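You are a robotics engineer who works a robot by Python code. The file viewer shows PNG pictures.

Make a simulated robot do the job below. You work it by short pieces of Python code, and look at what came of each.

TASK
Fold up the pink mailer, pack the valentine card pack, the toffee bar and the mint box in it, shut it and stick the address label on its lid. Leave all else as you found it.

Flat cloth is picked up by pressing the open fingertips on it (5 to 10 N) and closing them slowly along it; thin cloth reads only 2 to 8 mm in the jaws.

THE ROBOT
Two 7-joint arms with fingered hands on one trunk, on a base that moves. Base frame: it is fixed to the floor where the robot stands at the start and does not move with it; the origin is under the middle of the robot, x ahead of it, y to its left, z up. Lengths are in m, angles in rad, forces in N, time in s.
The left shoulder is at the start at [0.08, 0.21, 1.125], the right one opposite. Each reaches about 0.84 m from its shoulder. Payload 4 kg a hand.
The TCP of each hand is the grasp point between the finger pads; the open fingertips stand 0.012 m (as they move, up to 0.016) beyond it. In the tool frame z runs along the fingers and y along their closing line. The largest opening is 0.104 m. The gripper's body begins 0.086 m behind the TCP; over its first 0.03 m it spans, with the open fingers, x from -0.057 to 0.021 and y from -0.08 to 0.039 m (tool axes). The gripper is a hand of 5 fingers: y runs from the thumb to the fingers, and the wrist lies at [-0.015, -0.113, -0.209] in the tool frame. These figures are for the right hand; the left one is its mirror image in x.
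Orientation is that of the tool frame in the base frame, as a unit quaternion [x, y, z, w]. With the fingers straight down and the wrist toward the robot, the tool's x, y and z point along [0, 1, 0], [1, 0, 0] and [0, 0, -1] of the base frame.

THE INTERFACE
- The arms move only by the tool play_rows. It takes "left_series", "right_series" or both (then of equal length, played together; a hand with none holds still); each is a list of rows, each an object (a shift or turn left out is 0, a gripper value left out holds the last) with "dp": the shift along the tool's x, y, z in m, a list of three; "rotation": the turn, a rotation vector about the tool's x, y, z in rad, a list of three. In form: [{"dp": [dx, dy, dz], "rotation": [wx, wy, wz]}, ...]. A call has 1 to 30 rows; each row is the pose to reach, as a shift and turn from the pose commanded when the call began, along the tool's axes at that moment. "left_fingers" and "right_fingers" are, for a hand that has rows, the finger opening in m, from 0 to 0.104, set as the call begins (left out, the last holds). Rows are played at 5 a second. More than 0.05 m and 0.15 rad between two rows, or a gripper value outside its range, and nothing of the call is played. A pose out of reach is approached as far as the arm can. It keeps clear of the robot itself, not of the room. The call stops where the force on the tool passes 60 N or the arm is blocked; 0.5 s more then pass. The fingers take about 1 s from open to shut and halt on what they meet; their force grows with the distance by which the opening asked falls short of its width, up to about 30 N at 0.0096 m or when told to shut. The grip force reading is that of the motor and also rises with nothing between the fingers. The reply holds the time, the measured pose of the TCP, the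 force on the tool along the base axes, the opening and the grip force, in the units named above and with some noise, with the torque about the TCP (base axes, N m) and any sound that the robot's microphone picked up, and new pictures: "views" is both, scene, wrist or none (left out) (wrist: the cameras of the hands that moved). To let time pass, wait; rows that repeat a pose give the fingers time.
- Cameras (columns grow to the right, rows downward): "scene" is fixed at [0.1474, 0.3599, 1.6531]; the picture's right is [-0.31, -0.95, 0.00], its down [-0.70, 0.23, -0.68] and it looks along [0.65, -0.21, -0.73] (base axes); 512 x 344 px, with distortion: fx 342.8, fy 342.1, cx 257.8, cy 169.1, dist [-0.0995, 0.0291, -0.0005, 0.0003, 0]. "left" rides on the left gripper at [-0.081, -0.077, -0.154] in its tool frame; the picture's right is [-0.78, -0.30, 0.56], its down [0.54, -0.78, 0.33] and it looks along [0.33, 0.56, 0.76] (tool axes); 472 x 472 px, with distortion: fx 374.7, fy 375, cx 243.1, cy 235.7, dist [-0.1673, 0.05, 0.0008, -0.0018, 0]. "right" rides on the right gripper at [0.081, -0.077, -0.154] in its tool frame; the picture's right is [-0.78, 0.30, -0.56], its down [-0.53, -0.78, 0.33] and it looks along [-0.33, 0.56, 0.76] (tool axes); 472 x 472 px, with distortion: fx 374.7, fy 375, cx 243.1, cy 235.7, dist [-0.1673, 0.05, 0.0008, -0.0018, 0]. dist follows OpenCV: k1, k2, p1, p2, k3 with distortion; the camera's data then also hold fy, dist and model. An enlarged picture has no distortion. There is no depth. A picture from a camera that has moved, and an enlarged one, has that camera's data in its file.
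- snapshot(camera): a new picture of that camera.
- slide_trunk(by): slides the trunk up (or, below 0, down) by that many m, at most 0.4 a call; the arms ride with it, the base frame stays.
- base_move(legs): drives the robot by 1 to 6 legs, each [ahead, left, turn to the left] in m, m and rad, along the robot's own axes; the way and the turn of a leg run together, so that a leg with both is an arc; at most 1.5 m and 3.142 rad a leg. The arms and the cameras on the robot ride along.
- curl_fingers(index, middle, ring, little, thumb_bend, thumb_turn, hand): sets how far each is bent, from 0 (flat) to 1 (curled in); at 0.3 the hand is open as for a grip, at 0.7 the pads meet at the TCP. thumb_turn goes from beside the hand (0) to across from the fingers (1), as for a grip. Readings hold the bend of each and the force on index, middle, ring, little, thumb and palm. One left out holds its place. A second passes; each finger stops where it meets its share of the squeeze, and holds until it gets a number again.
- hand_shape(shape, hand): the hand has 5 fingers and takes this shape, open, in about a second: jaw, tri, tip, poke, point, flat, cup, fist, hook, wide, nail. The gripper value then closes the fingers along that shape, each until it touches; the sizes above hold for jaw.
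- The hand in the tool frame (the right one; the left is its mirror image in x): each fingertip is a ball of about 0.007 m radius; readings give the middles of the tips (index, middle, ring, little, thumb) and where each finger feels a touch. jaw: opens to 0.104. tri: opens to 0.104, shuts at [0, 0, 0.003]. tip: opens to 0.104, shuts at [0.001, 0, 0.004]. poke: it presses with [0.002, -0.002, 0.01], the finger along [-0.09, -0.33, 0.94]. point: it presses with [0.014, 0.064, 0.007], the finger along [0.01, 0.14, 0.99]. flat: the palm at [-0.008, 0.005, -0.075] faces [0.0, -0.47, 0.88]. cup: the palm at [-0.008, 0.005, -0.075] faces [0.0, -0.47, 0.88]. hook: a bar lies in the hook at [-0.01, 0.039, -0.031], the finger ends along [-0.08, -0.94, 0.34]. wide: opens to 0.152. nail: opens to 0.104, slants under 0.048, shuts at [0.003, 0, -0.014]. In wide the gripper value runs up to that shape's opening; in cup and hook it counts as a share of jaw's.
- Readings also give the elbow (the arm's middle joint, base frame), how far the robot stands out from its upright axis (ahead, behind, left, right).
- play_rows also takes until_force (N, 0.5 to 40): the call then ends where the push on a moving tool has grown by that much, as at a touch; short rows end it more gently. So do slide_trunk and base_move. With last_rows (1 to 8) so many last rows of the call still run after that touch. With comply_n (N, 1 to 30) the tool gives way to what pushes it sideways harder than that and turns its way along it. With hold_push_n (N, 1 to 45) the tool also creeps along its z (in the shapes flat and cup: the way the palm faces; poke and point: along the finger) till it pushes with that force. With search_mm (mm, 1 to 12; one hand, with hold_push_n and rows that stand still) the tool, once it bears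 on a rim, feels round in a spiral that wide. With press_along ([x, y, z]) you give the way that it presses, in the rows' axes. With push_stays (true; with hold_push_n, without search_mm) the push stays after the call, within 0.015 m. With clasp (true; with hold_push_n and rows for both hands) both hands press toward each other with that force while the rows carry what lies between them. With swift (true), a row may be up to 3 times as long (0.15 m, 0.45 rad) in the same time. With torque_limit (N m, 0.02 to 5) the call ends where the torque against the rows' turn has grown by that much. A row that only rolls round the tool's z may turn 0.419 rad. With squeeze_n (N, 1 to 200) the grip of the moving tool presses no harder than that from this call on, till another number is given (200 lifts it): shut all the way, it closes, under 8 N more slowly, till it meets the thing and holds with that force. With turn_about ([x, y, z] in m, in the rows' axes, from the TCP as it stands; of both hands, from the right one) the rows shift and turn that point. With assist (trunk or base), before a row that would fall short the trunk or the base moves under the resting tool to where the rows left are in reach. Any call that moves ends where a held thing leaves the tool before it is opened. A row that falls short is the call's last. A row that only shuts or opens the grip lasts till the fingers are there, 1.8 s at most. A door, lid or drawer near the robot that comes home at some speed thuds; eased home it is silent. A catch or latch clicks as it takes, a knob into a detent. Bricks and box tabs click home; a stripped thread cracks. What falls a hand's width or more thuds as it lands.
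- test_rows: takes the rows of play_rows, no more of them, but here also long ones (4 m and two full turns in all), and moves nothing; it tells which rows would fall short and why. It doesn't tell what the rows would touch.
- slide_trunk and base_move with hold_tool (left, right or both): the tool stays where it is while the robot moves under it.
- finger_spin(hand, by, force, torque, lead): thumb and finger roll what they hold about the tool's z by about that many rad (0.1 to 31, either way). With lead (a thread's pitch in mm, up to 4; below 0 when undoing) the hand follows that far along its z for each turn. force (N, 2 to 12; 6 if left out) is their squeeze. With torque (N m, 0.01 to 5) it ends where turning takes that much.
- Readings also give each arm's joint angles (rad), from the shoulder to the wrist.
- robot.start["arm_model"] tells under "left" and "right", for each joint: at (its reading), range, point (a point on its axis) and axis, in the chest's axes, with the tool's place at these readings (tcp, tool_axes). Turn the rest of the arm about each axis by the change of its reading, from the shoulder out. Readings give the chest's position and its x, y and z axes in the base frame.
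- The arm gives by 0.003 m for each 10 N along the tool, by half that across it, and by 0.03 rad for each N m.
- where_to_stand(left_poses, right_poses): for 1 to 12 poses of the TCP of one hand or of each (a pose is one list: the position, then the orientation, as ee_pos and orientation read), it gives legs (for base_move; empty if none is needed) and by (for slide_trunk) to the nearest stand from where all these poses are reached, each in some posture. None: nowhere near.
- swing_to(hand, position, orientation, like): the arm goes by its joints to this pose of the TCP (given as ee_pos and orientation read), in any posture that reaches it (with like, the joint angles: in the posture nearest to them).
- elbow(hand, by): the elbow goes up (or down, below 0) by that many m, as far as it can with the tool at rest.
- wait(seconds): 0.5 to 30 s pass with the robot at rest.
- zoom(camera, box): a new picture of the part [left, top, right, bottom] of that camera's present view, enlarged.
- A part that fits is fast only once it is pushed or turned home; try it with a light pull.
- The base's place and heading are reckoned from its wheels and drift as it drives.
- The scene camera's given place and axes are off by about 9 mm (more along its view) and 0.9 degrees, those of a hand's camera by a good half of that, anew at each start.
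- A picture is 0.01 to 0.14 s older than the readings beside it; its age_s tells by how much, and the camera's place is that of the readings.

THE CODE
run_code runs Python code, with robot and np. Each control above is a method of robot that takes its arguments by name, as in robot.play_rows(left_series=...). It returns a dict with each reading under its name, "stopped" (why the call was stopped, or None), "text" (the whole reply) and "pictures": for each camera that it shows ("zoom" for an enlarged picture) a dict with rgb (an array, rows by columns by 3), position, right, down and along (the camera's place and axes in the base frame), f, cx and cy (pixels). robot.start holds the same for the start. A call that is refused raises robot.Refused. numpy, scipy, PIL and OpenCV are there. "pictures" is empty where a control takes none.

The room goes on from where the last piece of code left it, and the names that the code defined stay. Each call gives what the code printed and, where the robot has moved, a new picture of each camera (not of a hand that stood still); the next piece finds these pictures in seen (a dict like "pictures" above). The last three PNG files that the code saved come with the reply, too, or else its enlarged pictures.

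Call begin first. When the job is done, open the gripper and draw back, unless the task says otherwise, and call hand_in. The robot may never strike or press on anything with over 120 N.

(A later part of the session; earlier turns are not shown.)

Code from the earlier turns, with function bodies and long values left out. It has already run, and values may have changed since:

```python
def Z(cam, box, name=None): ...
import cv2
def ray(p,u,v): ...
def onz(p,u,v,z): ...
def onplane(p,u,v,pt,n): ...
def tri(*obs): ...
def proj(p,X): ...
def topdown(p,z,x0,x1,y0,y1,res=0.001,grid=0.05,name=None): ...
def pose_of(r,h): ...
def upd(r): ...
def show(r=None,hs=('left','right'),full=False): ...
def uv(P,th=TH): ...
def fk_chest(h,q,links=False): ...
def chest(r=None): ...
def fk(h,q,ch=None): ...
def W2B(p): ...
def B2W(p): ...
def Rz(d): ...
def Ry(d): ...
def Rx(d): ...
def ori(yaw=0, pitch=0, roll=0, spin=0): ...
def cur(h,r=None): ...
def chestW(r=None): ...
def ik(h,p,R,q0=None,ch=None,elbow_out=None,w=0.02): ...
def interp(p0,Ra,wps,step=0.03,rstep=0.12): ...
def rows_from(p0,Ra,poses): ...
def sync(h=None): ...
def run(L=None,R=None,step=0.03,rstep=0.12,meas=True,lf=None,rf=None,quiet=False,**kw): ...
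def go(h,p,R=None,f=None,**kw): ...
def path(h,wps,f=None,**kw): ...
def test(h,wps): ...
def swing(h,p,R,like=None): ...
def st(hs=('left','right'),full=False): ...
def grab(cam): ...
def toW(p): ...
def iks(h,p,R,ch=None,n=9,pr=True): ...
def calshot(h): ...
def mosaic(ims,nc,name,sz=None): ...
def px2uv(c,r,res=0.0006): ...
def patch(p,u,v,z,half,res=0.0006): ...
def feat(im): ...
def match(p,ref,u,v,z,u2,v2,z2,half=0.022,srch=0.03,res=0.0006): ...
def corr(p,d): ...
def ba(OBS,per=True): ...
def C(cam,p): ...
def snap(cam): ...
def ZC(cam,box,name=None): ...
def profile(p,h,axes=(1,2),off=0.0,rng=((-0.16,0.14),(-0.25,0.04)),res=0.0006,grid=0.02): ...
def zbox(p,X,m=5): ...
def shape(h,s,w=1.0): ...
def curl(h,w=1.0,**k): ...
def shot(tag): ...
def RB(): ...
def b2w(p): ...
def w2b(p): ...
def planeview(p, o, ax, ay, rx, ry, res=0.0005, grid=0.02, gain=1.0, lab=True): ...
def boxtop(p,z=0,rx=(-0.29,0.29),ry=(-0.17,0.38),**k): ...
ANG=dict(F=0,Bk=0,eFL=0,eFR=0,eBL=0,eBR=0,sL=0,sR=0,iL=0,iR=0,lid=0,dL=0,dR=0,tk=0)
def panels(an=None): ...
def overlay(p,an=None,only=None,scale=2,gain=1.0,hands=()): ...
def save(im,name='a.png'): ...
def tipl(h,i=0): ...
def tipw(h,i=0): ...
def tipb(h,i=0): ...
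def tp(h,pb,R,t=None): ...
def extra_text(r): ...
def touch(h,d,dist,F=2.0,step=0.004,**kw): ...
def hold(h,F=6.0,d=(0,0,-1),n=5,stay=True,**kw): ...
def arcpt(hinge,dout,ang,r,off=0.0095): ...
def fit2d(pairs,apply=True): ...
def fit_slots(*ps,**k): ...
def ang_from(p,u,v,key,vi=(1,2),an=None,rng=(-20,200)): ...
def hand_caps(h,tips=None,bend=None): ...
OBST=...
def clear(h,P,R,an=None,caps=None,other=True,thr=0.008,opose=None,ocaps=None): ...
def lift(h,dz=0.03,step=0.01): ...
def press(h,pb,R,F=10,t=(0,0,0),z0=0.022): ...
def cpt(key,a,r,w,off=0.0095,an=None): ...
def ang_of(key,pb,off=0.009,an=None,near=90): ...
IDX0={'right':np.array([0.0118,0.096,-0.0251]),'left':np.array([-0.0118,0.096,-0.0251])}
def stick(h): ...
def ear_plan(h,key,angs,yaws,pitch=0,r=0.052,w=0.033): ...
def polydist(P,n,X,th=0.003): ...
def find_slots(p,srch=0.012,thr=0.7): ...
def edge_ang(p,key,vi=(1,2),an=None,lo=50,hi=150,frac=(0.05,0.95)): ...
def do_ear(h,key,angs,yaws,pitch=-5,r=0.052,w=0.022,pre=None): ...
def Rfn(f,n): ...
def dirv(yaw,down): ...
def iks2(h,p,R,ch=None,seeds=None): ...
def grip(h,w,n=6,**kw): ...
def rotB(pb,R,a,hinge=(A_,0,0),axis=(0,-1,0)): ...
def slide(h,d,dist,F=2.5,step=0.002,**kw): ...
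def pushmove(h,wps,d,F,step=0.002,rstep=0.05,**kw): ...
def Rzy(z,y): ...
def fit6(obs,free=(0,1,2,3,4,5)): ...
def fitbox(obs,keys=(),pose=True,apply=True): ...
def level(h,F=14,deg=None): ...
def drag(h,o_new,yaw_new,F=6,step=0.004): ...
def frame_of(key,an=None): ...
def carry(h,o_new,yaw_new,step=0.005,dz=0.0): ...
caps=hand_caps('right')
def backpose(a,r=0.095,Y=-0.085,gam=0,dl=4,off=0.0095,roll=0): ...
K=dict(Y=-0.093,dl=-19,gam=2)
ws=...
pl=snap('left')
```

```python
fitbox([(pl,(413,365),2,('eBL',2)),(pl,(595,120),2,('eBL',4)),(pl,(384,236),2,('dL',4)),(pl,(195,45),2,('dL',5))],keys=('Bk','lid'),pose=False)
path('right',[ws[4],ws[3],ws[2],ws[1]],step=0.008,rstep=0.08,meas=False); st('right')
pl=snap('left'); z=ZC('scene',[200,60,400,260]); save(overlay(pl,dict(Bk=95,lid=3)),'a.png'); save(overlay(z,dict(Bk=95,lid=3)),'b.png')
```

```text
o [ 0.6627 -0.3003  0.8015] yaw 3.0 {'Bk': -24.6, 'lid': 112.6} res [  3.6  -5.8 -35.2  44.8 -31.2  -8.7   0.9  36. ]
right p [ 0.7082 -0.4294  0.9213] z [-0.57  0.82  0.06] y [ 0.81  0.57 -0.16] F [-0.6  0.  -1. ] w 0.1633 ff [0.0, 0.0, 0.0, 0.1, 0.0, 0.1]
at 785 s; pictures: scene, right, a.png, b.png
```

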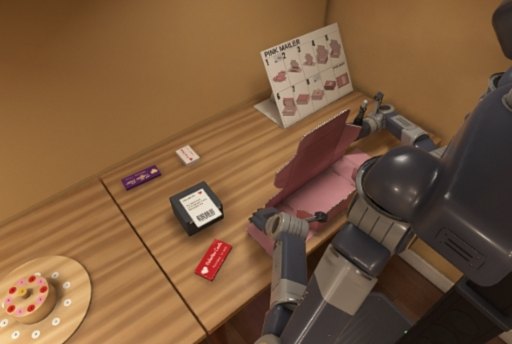

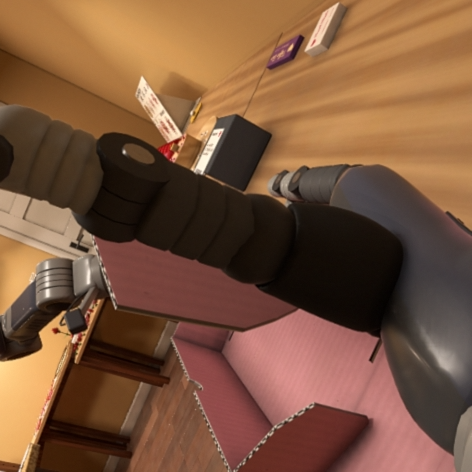

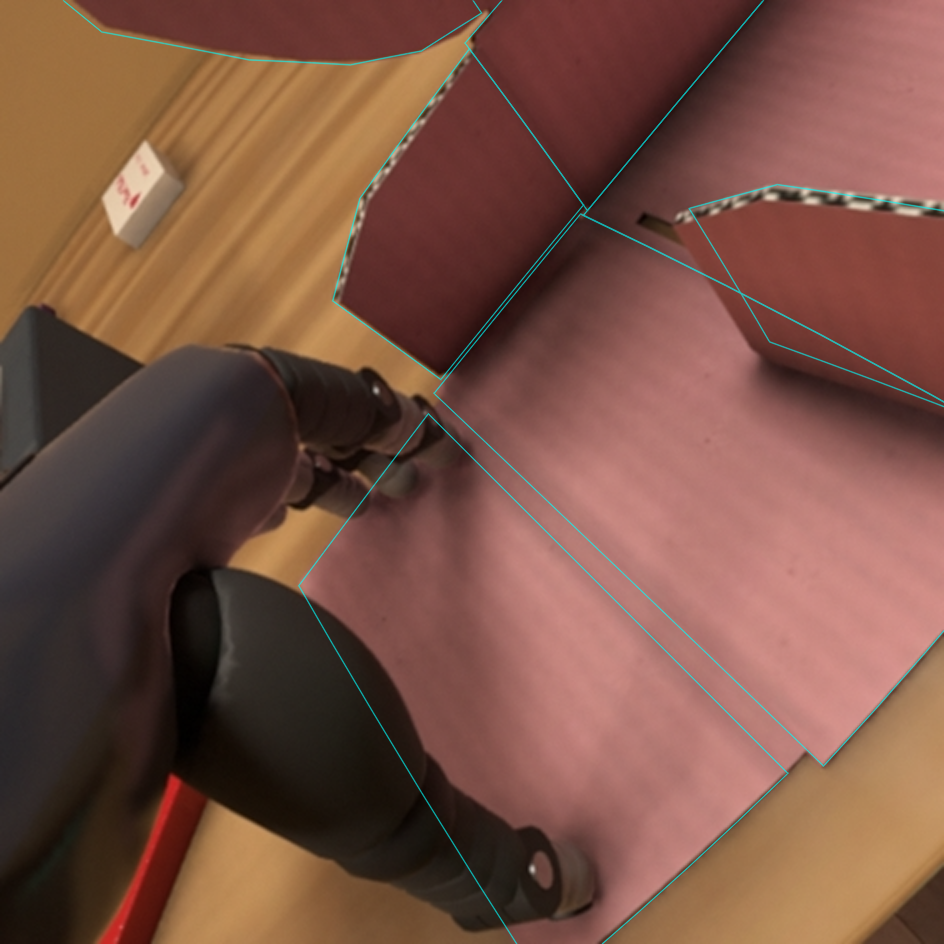

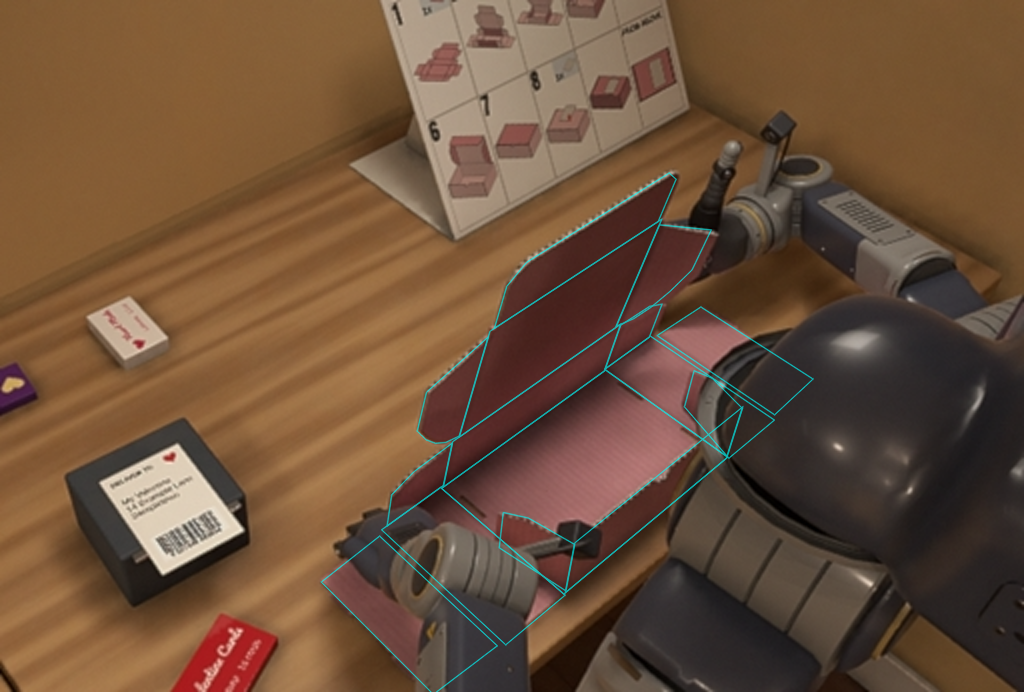

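```python
ANG.update(Bk=95.5,lid=3,dR=20,eFL=80)
go('right',*backpose(82,0.11,Y=-0.21,dl=-22,gam=4),step=0.02)
t0=IDX0['right']
go('right',*tp('right',[0.02,-0.235,0.13],ori(75,0),t0),step=0.03); st('right',True); stick('right')
ws=[tp('right',[0.02,-0.148,0.12],ori(72,0),t0),tp('right',[0.045,-0.148,0.12],ori(72,0),t0),tp('right',[0.105,-0.148,0.118],ori(75,0),t0)]
print(clear('right',*ws[0]),clear('right',*ws[1]),clear('right',*ws[2],dict(Bk=76,lid=-7,dR=7)),test('right',ws))
path('right',ws[:2],step=0.015); path('right',ws[2:],step=0.005,meas=False); print(tipb('right')); st('right')
pl1=snap('left')
path('right',[tp('right',[0.04,-0.148,0.12],ori(72,0),t0),tp('right',[0.03,-0.22,0.12],ori(75,0),t0)],step=0.01,meas=False)
pl=snap('left'); pr=snap('right'); z=ZC('scene',[200,60,400,260]); an=dict(Bk=84,lid=-5,dR=8)
mosaic([overlay(pl1,dict(Bk=76,lid=-7),scale=1.4),overlay(pl,an,scale=1.4),overlay(pr,an,scale=1.4)],3,'a.png'); save(overlay(z,an),'b.png')
```

```text
right p [ 0.6902 -0.6284  0.9064] z [ 0.01 -0.   -1.  ] y [ 0.21  0.98 -0.  ] F [ 0.5 -0.2 -0.4] w 0.1633 ff [0.0, 0.0, 0.0, 0.0, 0.1, 0.0]
   j [1.372, 0.85, -1.122, 1.438, 1.428, -1.759, -1.435] elbow [ 0.3927 -0.6958  1.0324] bend [0.18, 0.2, 0.18, 0.0, 0.0, 0.02]
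[] [('dR', 'index1', -6), ('dR', 'index2', -10), ('dR', 'index3', -8)] [('dR', 'index1', 5), ('dR', 'index2', -2), ('dR', 'index3', -7)] every row is in reach
right fingertips at the last pose, as now bent (base frame): [[0.878, -0.152, 0.92], [0.914, -0.251, 0.952], [0.929, -0.252, 0.959], [0.941, -0.25, 0.963], [0.881, -0.217, 0.922]]
[ 0.1037 -0.1466  0.1218]
right p [ 0.7644 -0.5388  0.896 ] z [ 0.  0. -1.] y [0.21 0.98 0.  ] F [-0.4  0.6  1.1] w 0.0527 ff [0.7, 0.0, 0.1, 0.0, 0.0, 0.0]
at 808 s; pictures: scene, right, a.png, b.png
```

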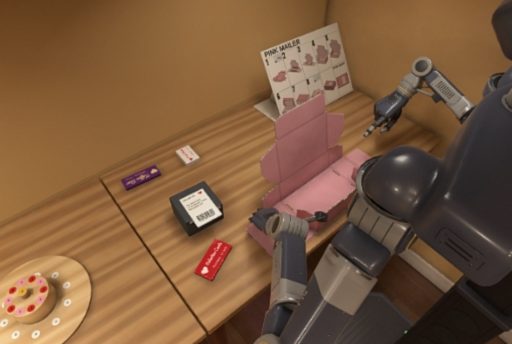

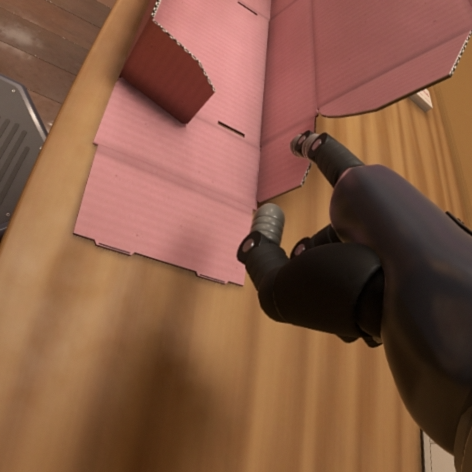

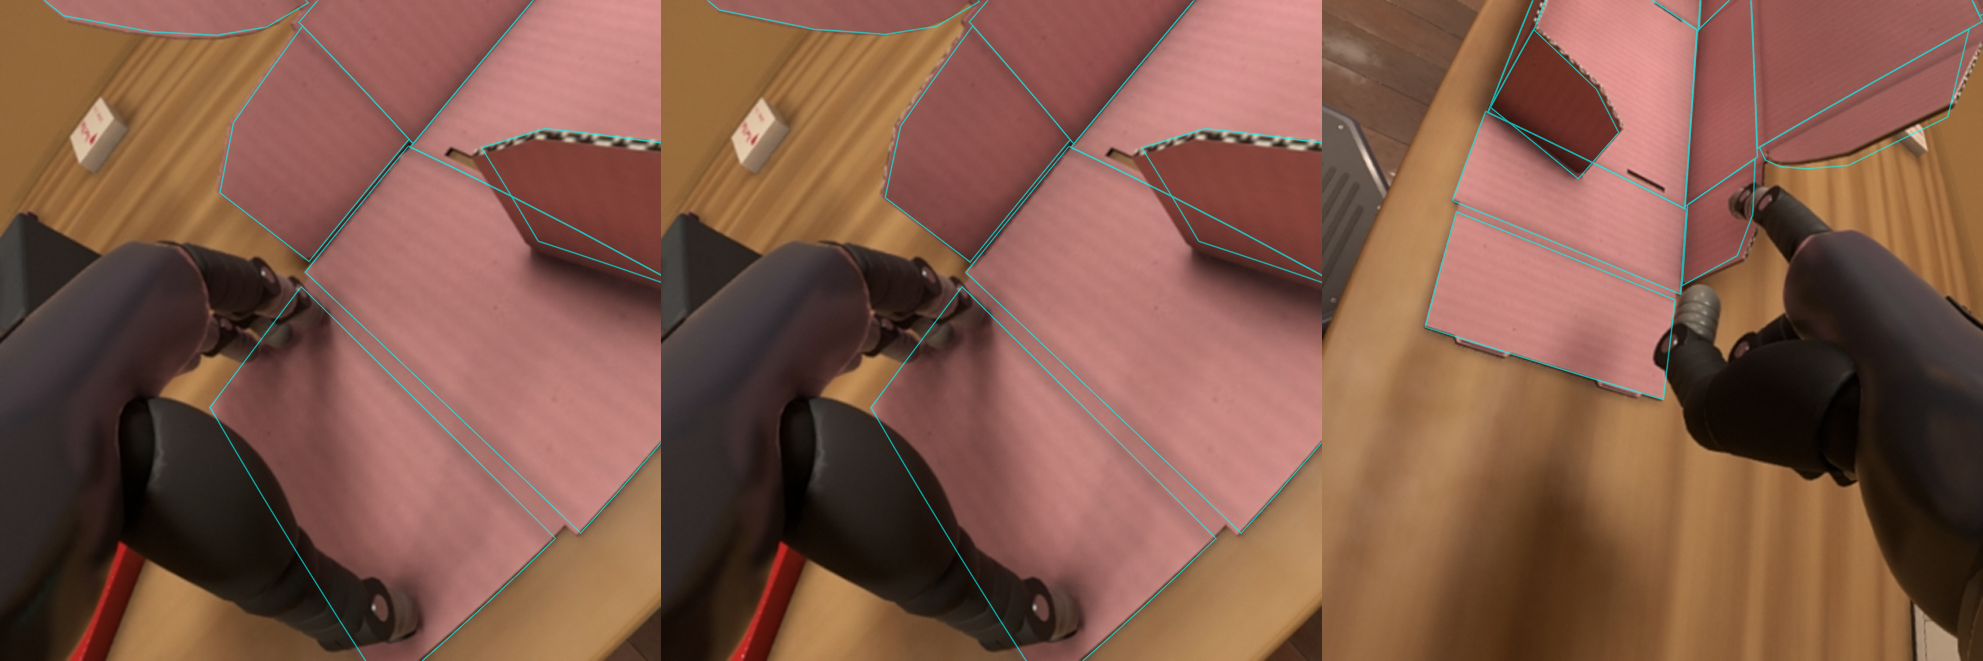

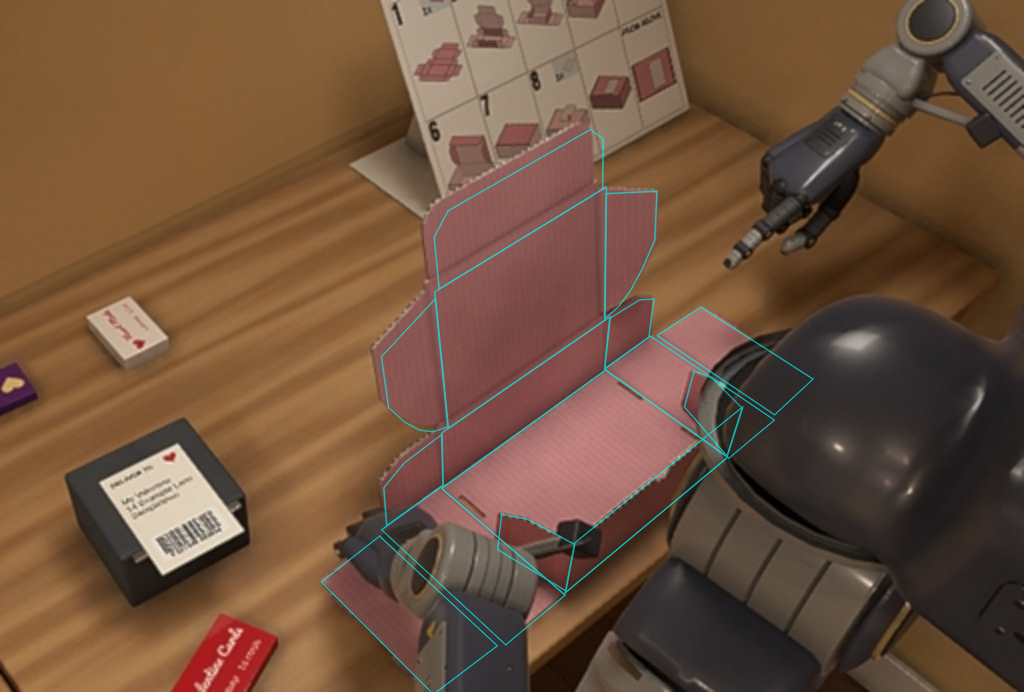

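```python
ANG.update(Bk=82,lid=-6,dR=12)
fitbox([(z,(372,347),2,('dL',5)),(z,(657,191),2,('dR',5)),(z,(429,280),2,('lid',1)),(pr,(630,108),1.4,('dR',4)),(pr,(425,257),1.4,('eBR',2)),(pl,(882-661,193),1.4,('eBL',2)),(pl,(967-661,22),1.4,('eBL',4)),(pr,(1620-1322,128),1.4,('eFR',2))],keys=('Bk','lid','dR','eFR'),pose=False)
angs=[-22,0,20,40,60,80,100,114]; yaws=[92,92,92,92,92,90,88,85]
ws=[tp('right',cpt('eBR',a,0.054,0.02),ori(yw,-5),t0) for a,yw in zip(angs,yaws)]
pre=[tp('right',[0.06,-0.235,0.09],ori(85,-5),t0),tp('right',[0.108,-0.215,0.04],ori(92,-5),t0)]
for a,x in zip([0,0]+angs,pre+ws): print(a,clear('right',*x,{'eBR':max(a,0),'Bk':86 if a>0 else 82}))
print(test('right',pre+ws))
```

```text
o [ 0.6627 -0.3003  0.8015] yaw 3.0 {'Bk': 79.7, 'lid': -8.6, 'dR': 46.7, 'eFR': 75.3} res [ -4.2  -0.2  -0.2   3.9  -8.    0.6 -85.4   0.6  -4.2   0.7   0.    1.   -0.2   2.4   0.5   0.3]
0 []
0 []
-22 []
0 [('eBR', 'index1', -2), ('eBR', 'index2', -3), ('eBR', 'index3', 0)]
20 [('eBR', 'index1', 8), ('eBR', 'index2', 5), ('eBR', 'index3', 3)]
40 [('eBR', 'index3', 3)]
60 [('eBR', 'index3', 2)]
80 [('eBR', 'index3', 1)]
100 [('eBR', 'index3', 1)]
114 [('eBR', 'index3', 0)]
every row is in reach
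right fingertips at the last pose, as now bent (base frame): [[0.792, -0.139, 0.834], [0.843, -0.227, 0.875], [0.858, -0.225, 0.881], [0.87, -0.221, 0.885], [0.806, -0.202, 0.841]]
at 810 s; pictures: scene
```

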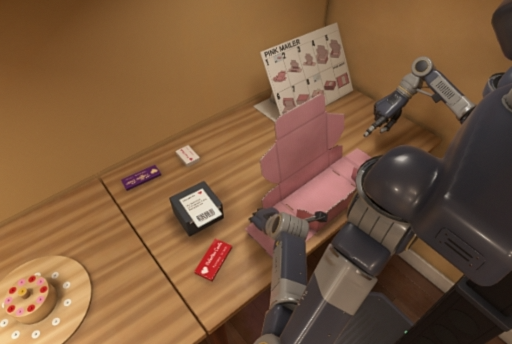

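```python
ANG.update(Bk=83,lid=-8,dR=14)
do_ear('right','eBR',[-22,0,20,40,60,80,100,116],yaws,pitch=-5,r=0.054,w=0.02,pre=pre)
go('right',*tp('right',[0.0,-0.175,0.04],ori(80,-5),t0),step=0.015)
pr=snap('right'); pl=snap('left'); ANG.update(eBR=85)
mosaic([overlay(pl,scale=1.6),overlay(pr,scale=1.6)],2,'a.png')
```

```text
-22 [('eBR', 'index1', -5)]
0 [('eBR', 'index1', -2)]
20 [('eBR', 'index1', 4)]
[ 0.0331 -0.1025  0.0275] 116.0
left p [ 0.6494 -0.0732  0.8117] z [ 0.03 -0.01 -1.  ] y [ 0.95 -0.3   0.03] F [-1.9  1.9 21.3] w 0.0915 ff [0.0, 9.7, 0.0, 0.0, 12.0, 0.0]
right p [ 0.7019 -0.4979  0.8133] z [-0.   -0.08 -1.  ] y [ 0.03  1.   -0.08] F [-0.9 -0.8  0. ] w 0.0508 ff [0.9, 0.1, 0.1, 0.0, 0.0, 0.1]
at 824 s; pictures: scene, right, a.png
```

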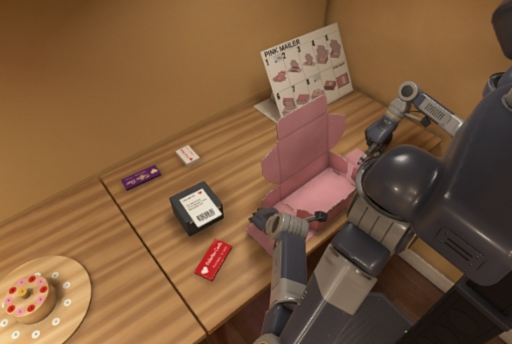

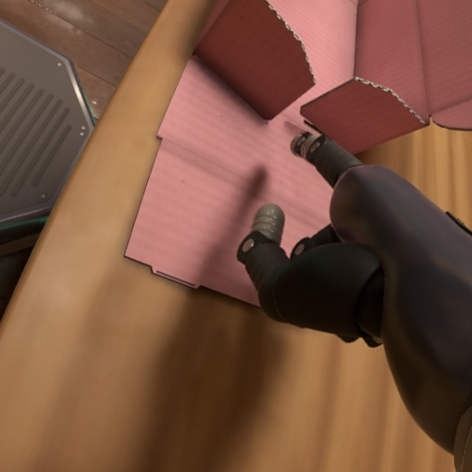

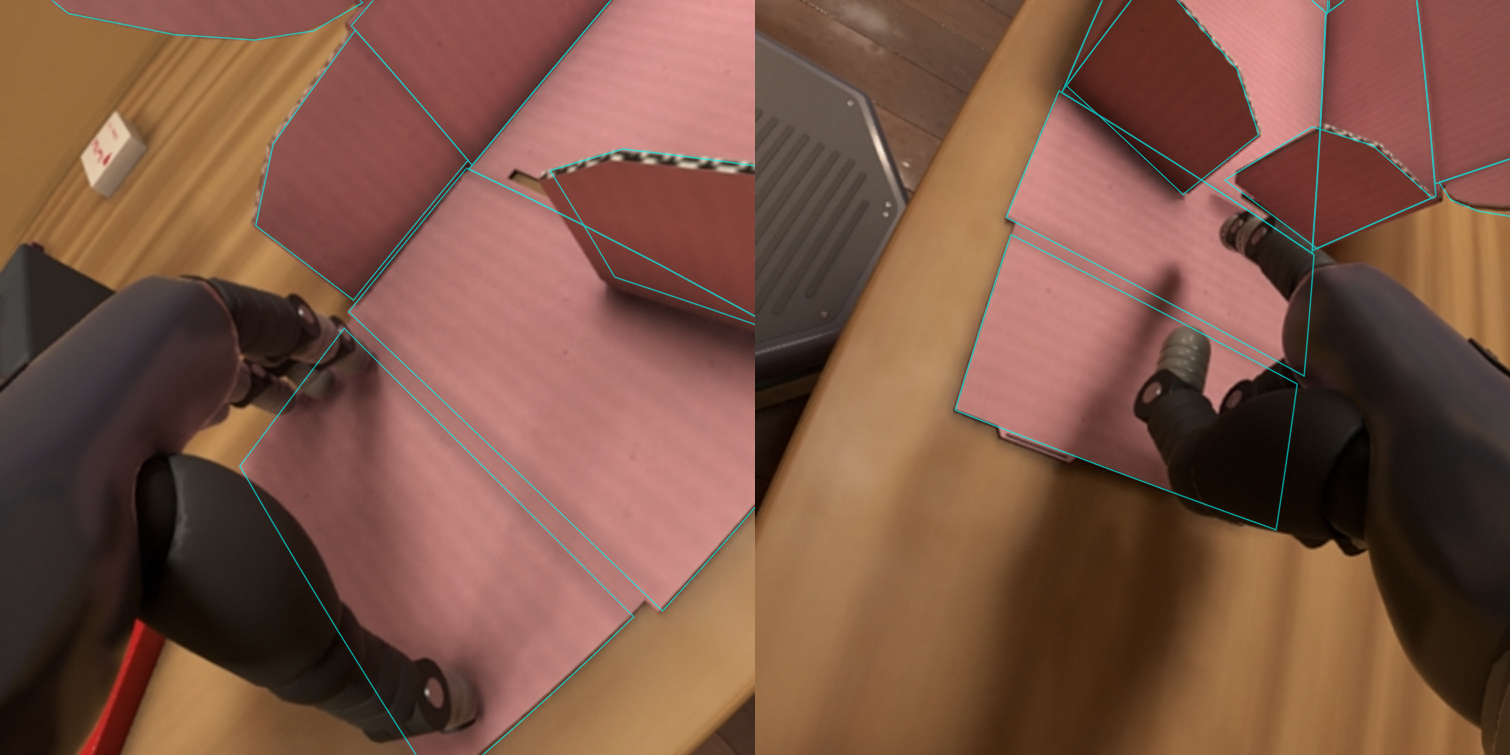

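```python
ANG.update(Bk=81.5)
do_ear('right','eFR',[60,80,100,117],[75,80,85,88],pitch=-5,r=0.054,w=0.02)
go('right',*tp('right',[0.0,-0.19,0.04],ori(85,-5),t0),step=0.015)
pr=snap('right'); ANG.update(eFR=87)
ws=[tp('right',[0.11,-0.16,0.04],ori(92,-5),t0),tp('right',[0.11,-0.102,0.045],ori(95,-5),t0),tp('right',[0.084,-0.102,0.045],ori(95,-5),t0)]
print([clear('right',*x) for x in ws[:2]],clear('right',*ws[2],dict(Bk=90)),test('right',ws))
save(overlay(pr))
```

```text
[-0.0222 -0.1019  0.0202] 113.0
left p [ 0.6497 -0.0732  0.8118] z [ 0.03 -0.01 -1.  ] y [ 0.95 -0.3   0.03] F [-0.7  1.4 22.1] w 0.0917 ff [0.0, 10.6, 0.0, 0.0, 11.6, 0.0]
right p [ 0.6595 -0.4993  0.8069] z [ 0.   -0.09 -1.  ] y [-0.02  1.   -0.09] F [ 0.3 -0.7  0.6] w 0.0499 ff [0.6, 0.0, 0.0, 0.1, 0.0, 0.1]
[[], []] [('Bk', 'index1', 5), ('Bk', 'index2', -2), ('Bk', 'index3', -2), ('eBR', 'index1', 6), ('eBR', 'index2', -2), ('eBR', 'index3', 0), ('lid', 'index1', 7), ('lid', 'index2', 5), ('dR', 'index1', 1), ('dR', 'index2', 2)] every row is in reach
right fingertips at the last pose, as now bent (base frame): [[0.843, -0.116, 0.844], [0.909, -0.194, 0.886], [0.924, -0.189, 0.893], [0.934, -0.183, 0.897], [0.868, -0.176, 0.853]]
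at 835 s; pictures: scene, right, a.png
```

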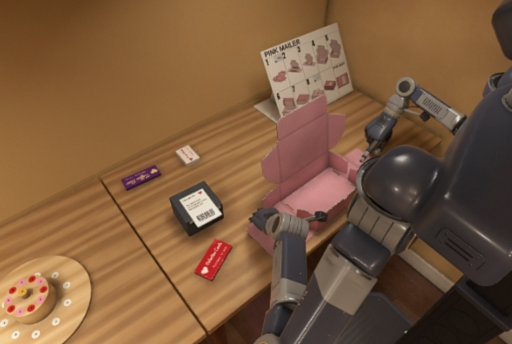

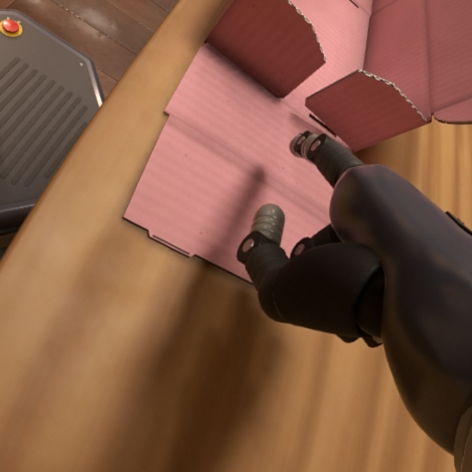

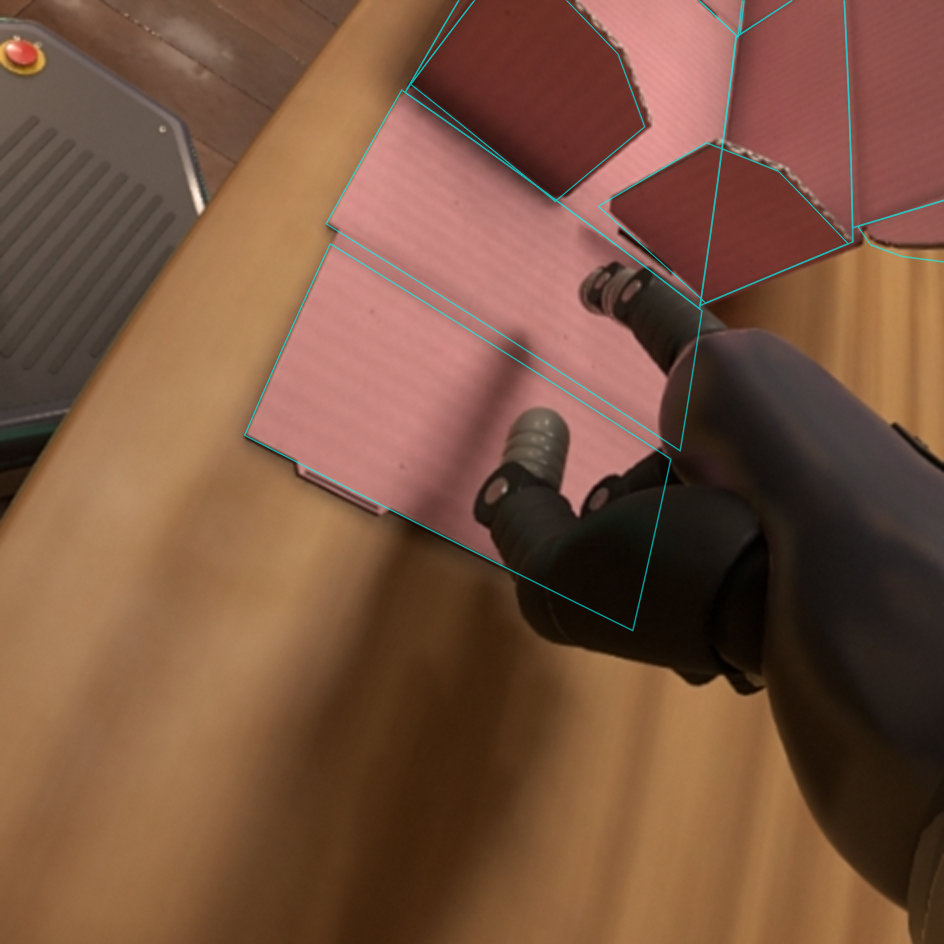

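```python
ANG.update(Bk=80.5,eFR=88,eBR=86)
go('right',*tp('right',[-0.02,-0.2,0.14],ori(80,0),t0))
lift('left',0.12,0.02); stick('left')
go('left',[0.66,0.20,1.02],ori(-10,0)); pA=snap('left'); zA=ZC('left',zbox(pA,[[0.74,-0.06,0.8],[0.97,-0.06,0.8],[0.74,0.12,0.8],[0.97,0.12,0.9],[0.74,-0.06,0.9],[0.97,-0.06,0.9]],0),'a.png')
go('left',[0.70,0.02,0.98],ori(20,10)); pB=snap('left'); save(cv2.resize(pB['rgb'],None,fx=2,fy=2,interpolation=cv2.INTER_CUBIC),'b.png')
zS=ZC('scene',[155,175,240,240],'c.png')
```

```text
left hand out of reach, approached as far as the arm can: row 8 (row 8: the arm would meet the robot's body; short by 0.029 m and 0.017 rad)
left hand out of reach, approached as far as the arm can: row 1 (row 1: the arm would meet the robot's body; short by 0.021 m and 0.105 rad)
at 849 s; pictures: scene, right, left, a.png, b.png, c.png
```

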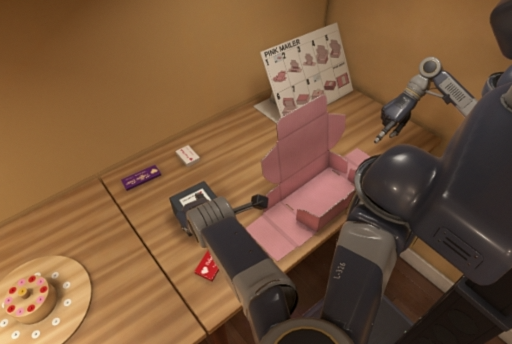

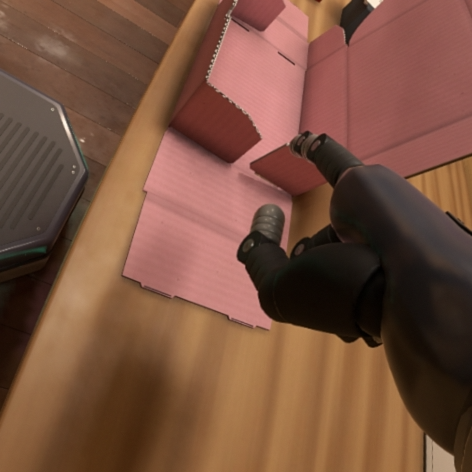

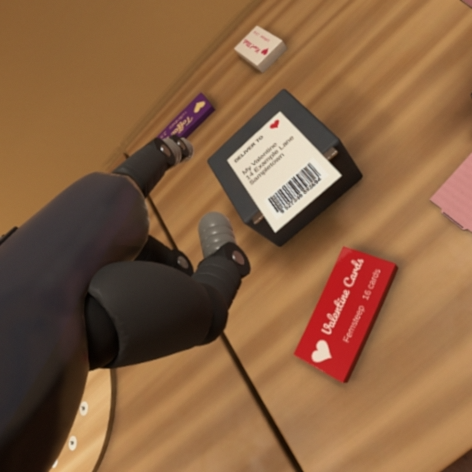

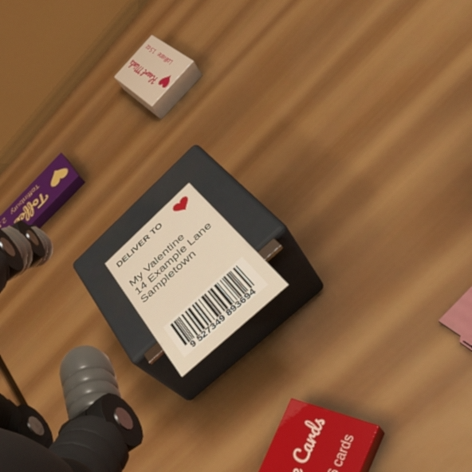

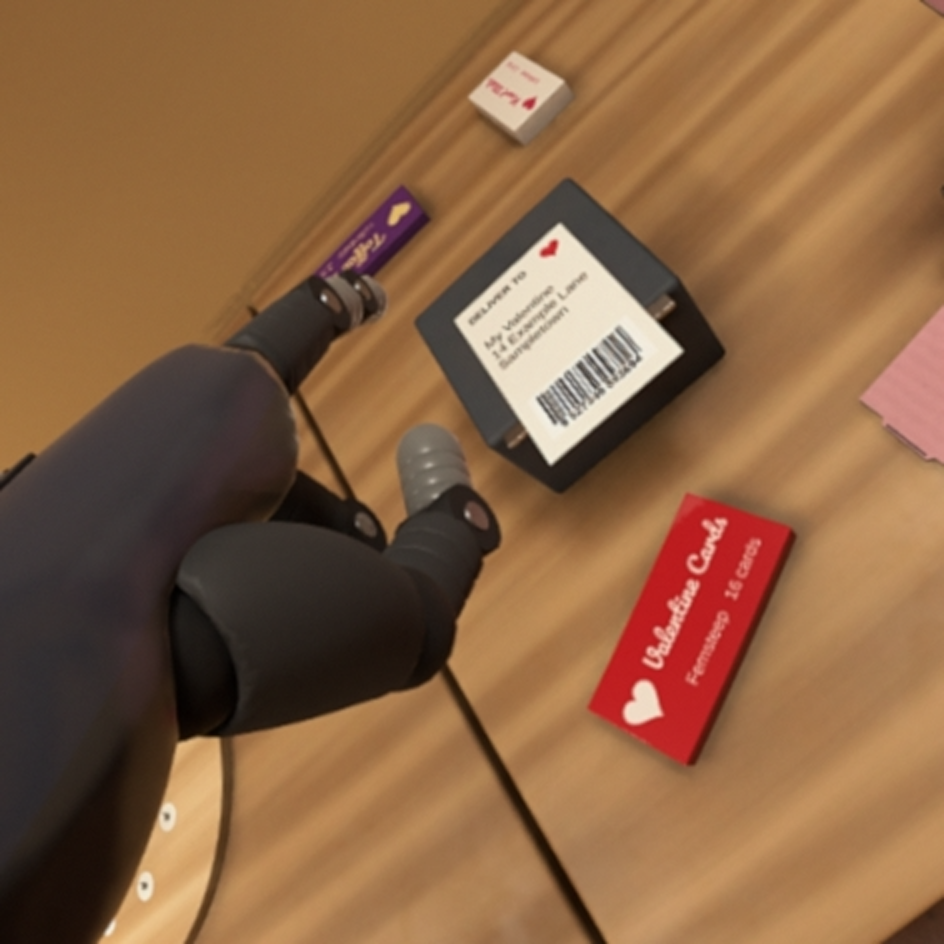

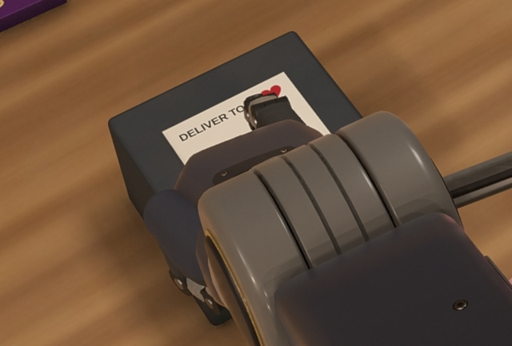

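```python
zz=ZC('scene',[160,110,360,270])
def s2(q,s=2): return ((q[0]+0.5)/s-0.5,(q[1]+0.5)/s-0.5)
for nm,a,b in (('label far-left',(105,262),(168,386)),('far-right',(190,183),(268,338)),('near-right',(289,285),(350,448)),('near-left',(182,377),(248,504)),('disp top far-left',(73,263),(124,379)),('disp top far-right',(196,144),(275,306)),('disp bottom near-left',(189,400),(210,542)),('disp bottom near-right',(324,286),(357,460))):
    print(nm,tri((zA,*a),(zz,*s2(b))))
for q in ((688,493),(796,527),(690,762),(589,708)): print('cards',onz(pB,*s2(q),0.812))
st(full=True)
_=iks2('left',*tp('left',[0.09,0.17,0.03],ori(-90,-5),IDX0['left']))
```

```text
label far-left (array([0.8749, 0.088 , 0.8776]), [0.0004, 0.0004])
far-right (array([0.8691, 0.0127, 0.8776]), [0.0009, 0.0009])
near-right (array([0.7567, 0.0198, 0.8775]), [0.0005, 0.0005])
near-left (array([0.7602, 0.0951, 0.8784]), [0.0003, 0.0003])
disp top far-left (array([0.9022, 0.1072, 0.874 ]), [0.0003, 0.0003])
disp top far-right (array([ 0.8941, -0.0086,  0.8749]), [0.0002, 0.0002])
disp bottom near-left (array([0.7952, 0.1131, 0.8065]), [0.001, 0.001])
disp bottom near-right (array([ 0.7886, -0.0026,  0.8073]), [0.0015, 0.0015])
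cards [0.7397 0.0609 0.812 ]
cards [0.691  0.0348 0.812 ]
cards [0.6405 0.1356 0.812 ]
cards [0.6887 0.1616 0.812 ]
left p [0.6584 0.1156 0.9907] z [ 0.01 -0.   -1.  ] y [ 0.98 -0.2   0.01] F [-0.4  0.   0.9] w 0.05 ff [0.0, 0.0, 0.0, 0.0, 0.0, 0.1]
   j [1.855, 1.794, -1.869, 2.059, 1.684, -0.553, -0.068] elbow [0.2725 0.2176 1.3085] bend [0.0, 1.0, 1.0, 1.0, 0.99, 0.87]
right p [ 0.6522 -0.5989  0.9156] z [-0.   -0.01 -1.  ] y [ 0.11  0.99 -0.01] F [ 0.4 -0.8  0.9] w 0.0503 ff [0.0, 0.0, 0.1, 0.0, 0.1, 0.0]
   j [1.491, 0.843, -1.25, 1.618, 1.484, -1.78, -1.401] elbow [ 0.3669 -0.6965  1.0304] bend [0.0, 1.0, 1.0, 1.0, 0.99, 0.87]
   [ 1.02  1.17 -1.81  1.28  1.82 -1.07 -1.39] elbow [0.5  0.19 1.12] margin 0.75
   [ 1.05  0.98 -1.57  1.28 -1.59  1.26  1.78] elbow [0.48 0.17 1.07] margin 0.75
   [ 1.02  1.19 -1.85  1.28  1.86 -1.04 -1.4 ] elbow [0.5  0.19 1.13] margin 0.72
   [ 1.01  1.2  -1.85  1.28  1.86 -1.04 -1.4 ] elbow [0.51 0.19 1.13] margin 0.71
at 849 s; pictures: 592_zoom.png
```

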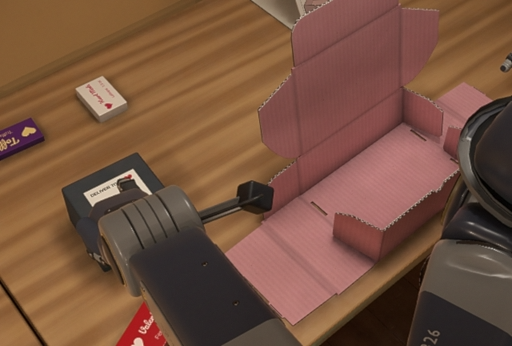

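```python
OBST['dispenser']=([0.787,-0.010,0.8],[0.904,0.115,0.878]); OBST['label']=([0.755,0.011,0.875],[0.876,0.097,0.880]); OBST['cards']=([0.638,0.033,0.8],[0.742,0.163,0.815])
tl=IDX0['left']
x=tp('left',[0.0,0.24,0.17],ori(-75,-10),tl)
print(test('left',[x])); go('left',*x); st('left',True)
q=iks2('left',*x)
shape('right','jaw',1.5)
print(clear('right',*tp('right',[-0.025,-0.02,0.012],ori(90,1),[0,0,0])),clear('right',*tp('right',[-0.025,-0.02,0.11],ori(90,1),[0,0,0])))
angs=[-18,0,20,40,60,80,100,116]; yawsL=[-90,-90,-92,-92,-92,-90,-88,-85]
ws=[tp('left',cpt('eBL',a,0.054,0.02),ori(yw,-15),tl) for a,yw in zip(angs,yawsL)]
pre=[tp('left',[0.05,0.215,0.10],ori(-85,-15),tl),tp('left',[0.106,0.20,0.065],ori(-90,-15),tl)]
for a,x in zip([0,0]+angs,pre+ws): print(a,clear('left',*x,{'eBL':max(a,0)},thr=0.012))
```

```text
every row is in reach
left fingertips at the last pose, as now bent (base frame): [[0.629, 0.165, 0.97], [0.587, 0.254, 1.022], [0.598, 0.265, 1.027], [0.608, 0.272, 1.031], [0.585, 0.212, 0.985]]
left p [0.6295 0.038  0.9653] z [-0.05  0.17 -0.98] y [ 0.3  -0.94 -0.17] F [-0.3  0.2 -0.2] w 0.05 ff [0.0, 0.1, 0.0, 0.1, 0.0, 0.1]
   j [1.569, 1.616, -1.799, 1.953, 1.936, -1.058, -1.028] elbow [0.353  0.2441 1.2563] bend [0.0, 1.0, 1.0, 1.0, 0.99, 0.87]
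   [ 1.54  1.67 -1.84  1.93  1.99 -1.01 -1.05] elbow [0.36 0.24 1.27] margin 0.33
   [ 1.56  1.01 -1.37  1.93 -1.65  1.66  2.21] elbow [0.36 0.19 1.08] margin 0.30
   [ 1.26  2.14 -2.32  1.93 -0.38  0.62  1.56] elbow [0.43 0.18 1.41] margin 0.02
   [ 1.26  2.14 -2.32  1.93 -0.38  0.62  1.56] elbow [0.43 0.18 1.41] margin 0.02
[('base', 'index3', 2), ('base', 'middle3', 1), ('base', 'ring3', 4), ('base', 'thumb3', -1), ('table', 'index3', 5), ('table', 'middle3', 4), ('table', 'ring3', 7), ('table', 'thumb3', 2)] []
0 []
0 [('dispenser', 'ring1', 12)]
-18 [('eBL', 'index1', 9), ('eBL', 'index2', 11)]
0 [('eBL', 'index1', -4), ('eBL', 'index2', -5), ('eBL', 'index3', -2), ('dispenser', 'little2', 11)]
20 [('eBL', 'index1', 0), ('eBL', 'index2', 0), ('eBL', 'index3', 1)]
40 [('eBL', 'index1', 4), ('eBL', 'index2', 4), ('eBL', 'index3', 1)]
60 [('eBL', 'index1', 8), ('eBL', 'index2', 7), ('eBL', 'index3', 1)]
80 [('eBL', 'index1', 11), ('eBL', 'index2', 9), ('eBL', 'index3', 2)]
100 [('eBL', 'index2', 10), ('eBL', 'index3', 2), ('dL', 'palm', 11)]
116 [('eBL', 'index2', 10), ('eBL', 'index3', 1), ('dL', 'little1', 10), ('dL', 'palm', 6)]
at 854 s; pictures: scene, right, left
```

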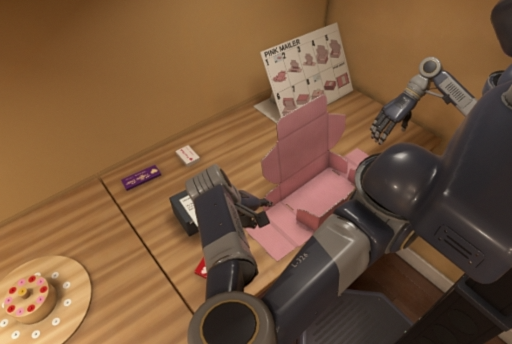

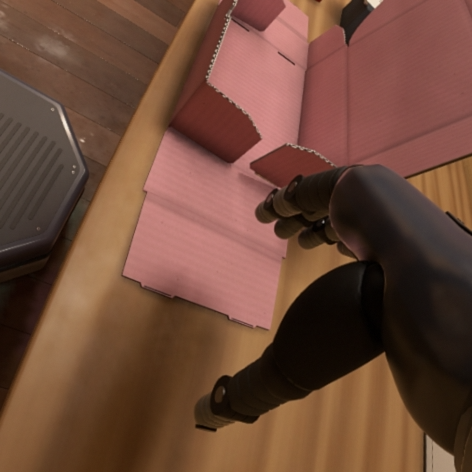

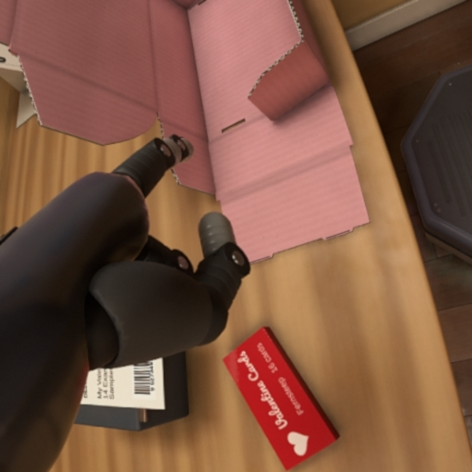

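```python
go('right',*tp('right',[-0.025,-0.02,0.12],ori(90,1),[0,0,0])); press('right',[-0.025,-0.02],ori(90,1),15); st('right',True)
pre=[tp('left',[0.05,0.21,0.10],ori(-85,-20),tl),tp('left',[0.104,0.20,0.065],ori(-90,-20),tl)]
print(test('left',pre+ws))
path('left',pre)
ws=[tp('left',cpt('eBL',a,0.054,0.022),ori(yw,pt),tl) for a,yw,pt in zip(angs[:-1]+[118],yawsL,[-20,-20,-16,-12,-8,-5,-5,-5])]
path('left',ws[:1],step=0.01); path('left',ws[1:],step=0.007,rstep=0.1,meas=False); print(tipb('left'),ang_of('eBL',tipb('left'))); st(); upd(robot.wait(seconds=1))
path('left',[tp('left',cpt('eBL',a,0.054,0.022),ori(-85,-5),tl) for a in (90,62)]+[tp('left',[0,0.16,0.03],ori(-85,-5),tl)],step=0.01,meas=False)
ANG.update(eBL=86)
do_ear('left','eFL',[60,80,100,117],[-80,-80,-85,-88],pitch=-5,r=0.054,w=0.022)
go('left',*tp('left',[0.0,0.19,0.07],ori(-80,-5),tl),step=0.015); ANG.update(eFL=87)
pl=snap('left'); pr=snap('right'); mosaic([overlay(pl),overlay(pr)],2,'a.png')
```

```text
None 
right p [ 0.6368 -0.32    0.8122] z [ 0.    0.03 -1.  ] y [-0.06  1.    0.03] F [-0.6 -3.8 15. ] w 0.0924 ff [0.0, 9.8, 0.0, 0.0, 5.4, 0.0]
   j [1.108, 0.49, -1.641, 1.719, 1.079, -1.325, -1.086] elbow [ 0.4164 -0.6127  0.9709] bend [0.32, 0.3, 0.3, 0.3, 0.38, 0.98]
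every row is in reach
left fingertips at the last pose, as now bent (base frame): [[0.712, 0.047, 0.833], [0.689, 0.138, 0.892], [0.702, 0.146, 0.898], [0.713, 0.151, 0.901], [0.678, 0.099, 0.852]]
[0.0341 0.0982 0.0343] 120.0
left p [ 0.6834 -0.1007  0.8177] z [-0.01  0.08 -1.  ] y [ 0.13 -0.99 -0.09] F [-0.1  0.5  0.3] w 0.0532 ff [0.9, 0.0, 0.0, 0.1, 0.0, 0.1]
right p [ 0.6369 -0.3193  0.8132] z [ 0.    0.03 -1.  ] y [-0.06  1.    0.03] F [-2.5 -1.8 14.9] w 0.091 ff [0.0, 9.0, 0.0, 0.0, 6.0, 0.0]
[-0.024   0.1022  0.02  ] 113.5
left p [ 0.6362 -0.105   0.8092] z [-0.01  0.09 -1.  ] y [ 0.08 -0.99 -0.09] F [-0.2  0.7 -0.4] w 0.0474 ff [0.5, 0.0, 0.0, 0.0, 0.1, 0.0]
right p [ 0.6372 -0.3192  0.813 ] z [ 0.    0.03 -1.  ] y [-0.06  1.    0.03] F [-0.8 -0.9 15.7] w 0.0905 ff [0.1, 8.3, 0.0, 0.0, 6.5, 0.0]
at 887 s; pictures: scene, right, left, a.png
```

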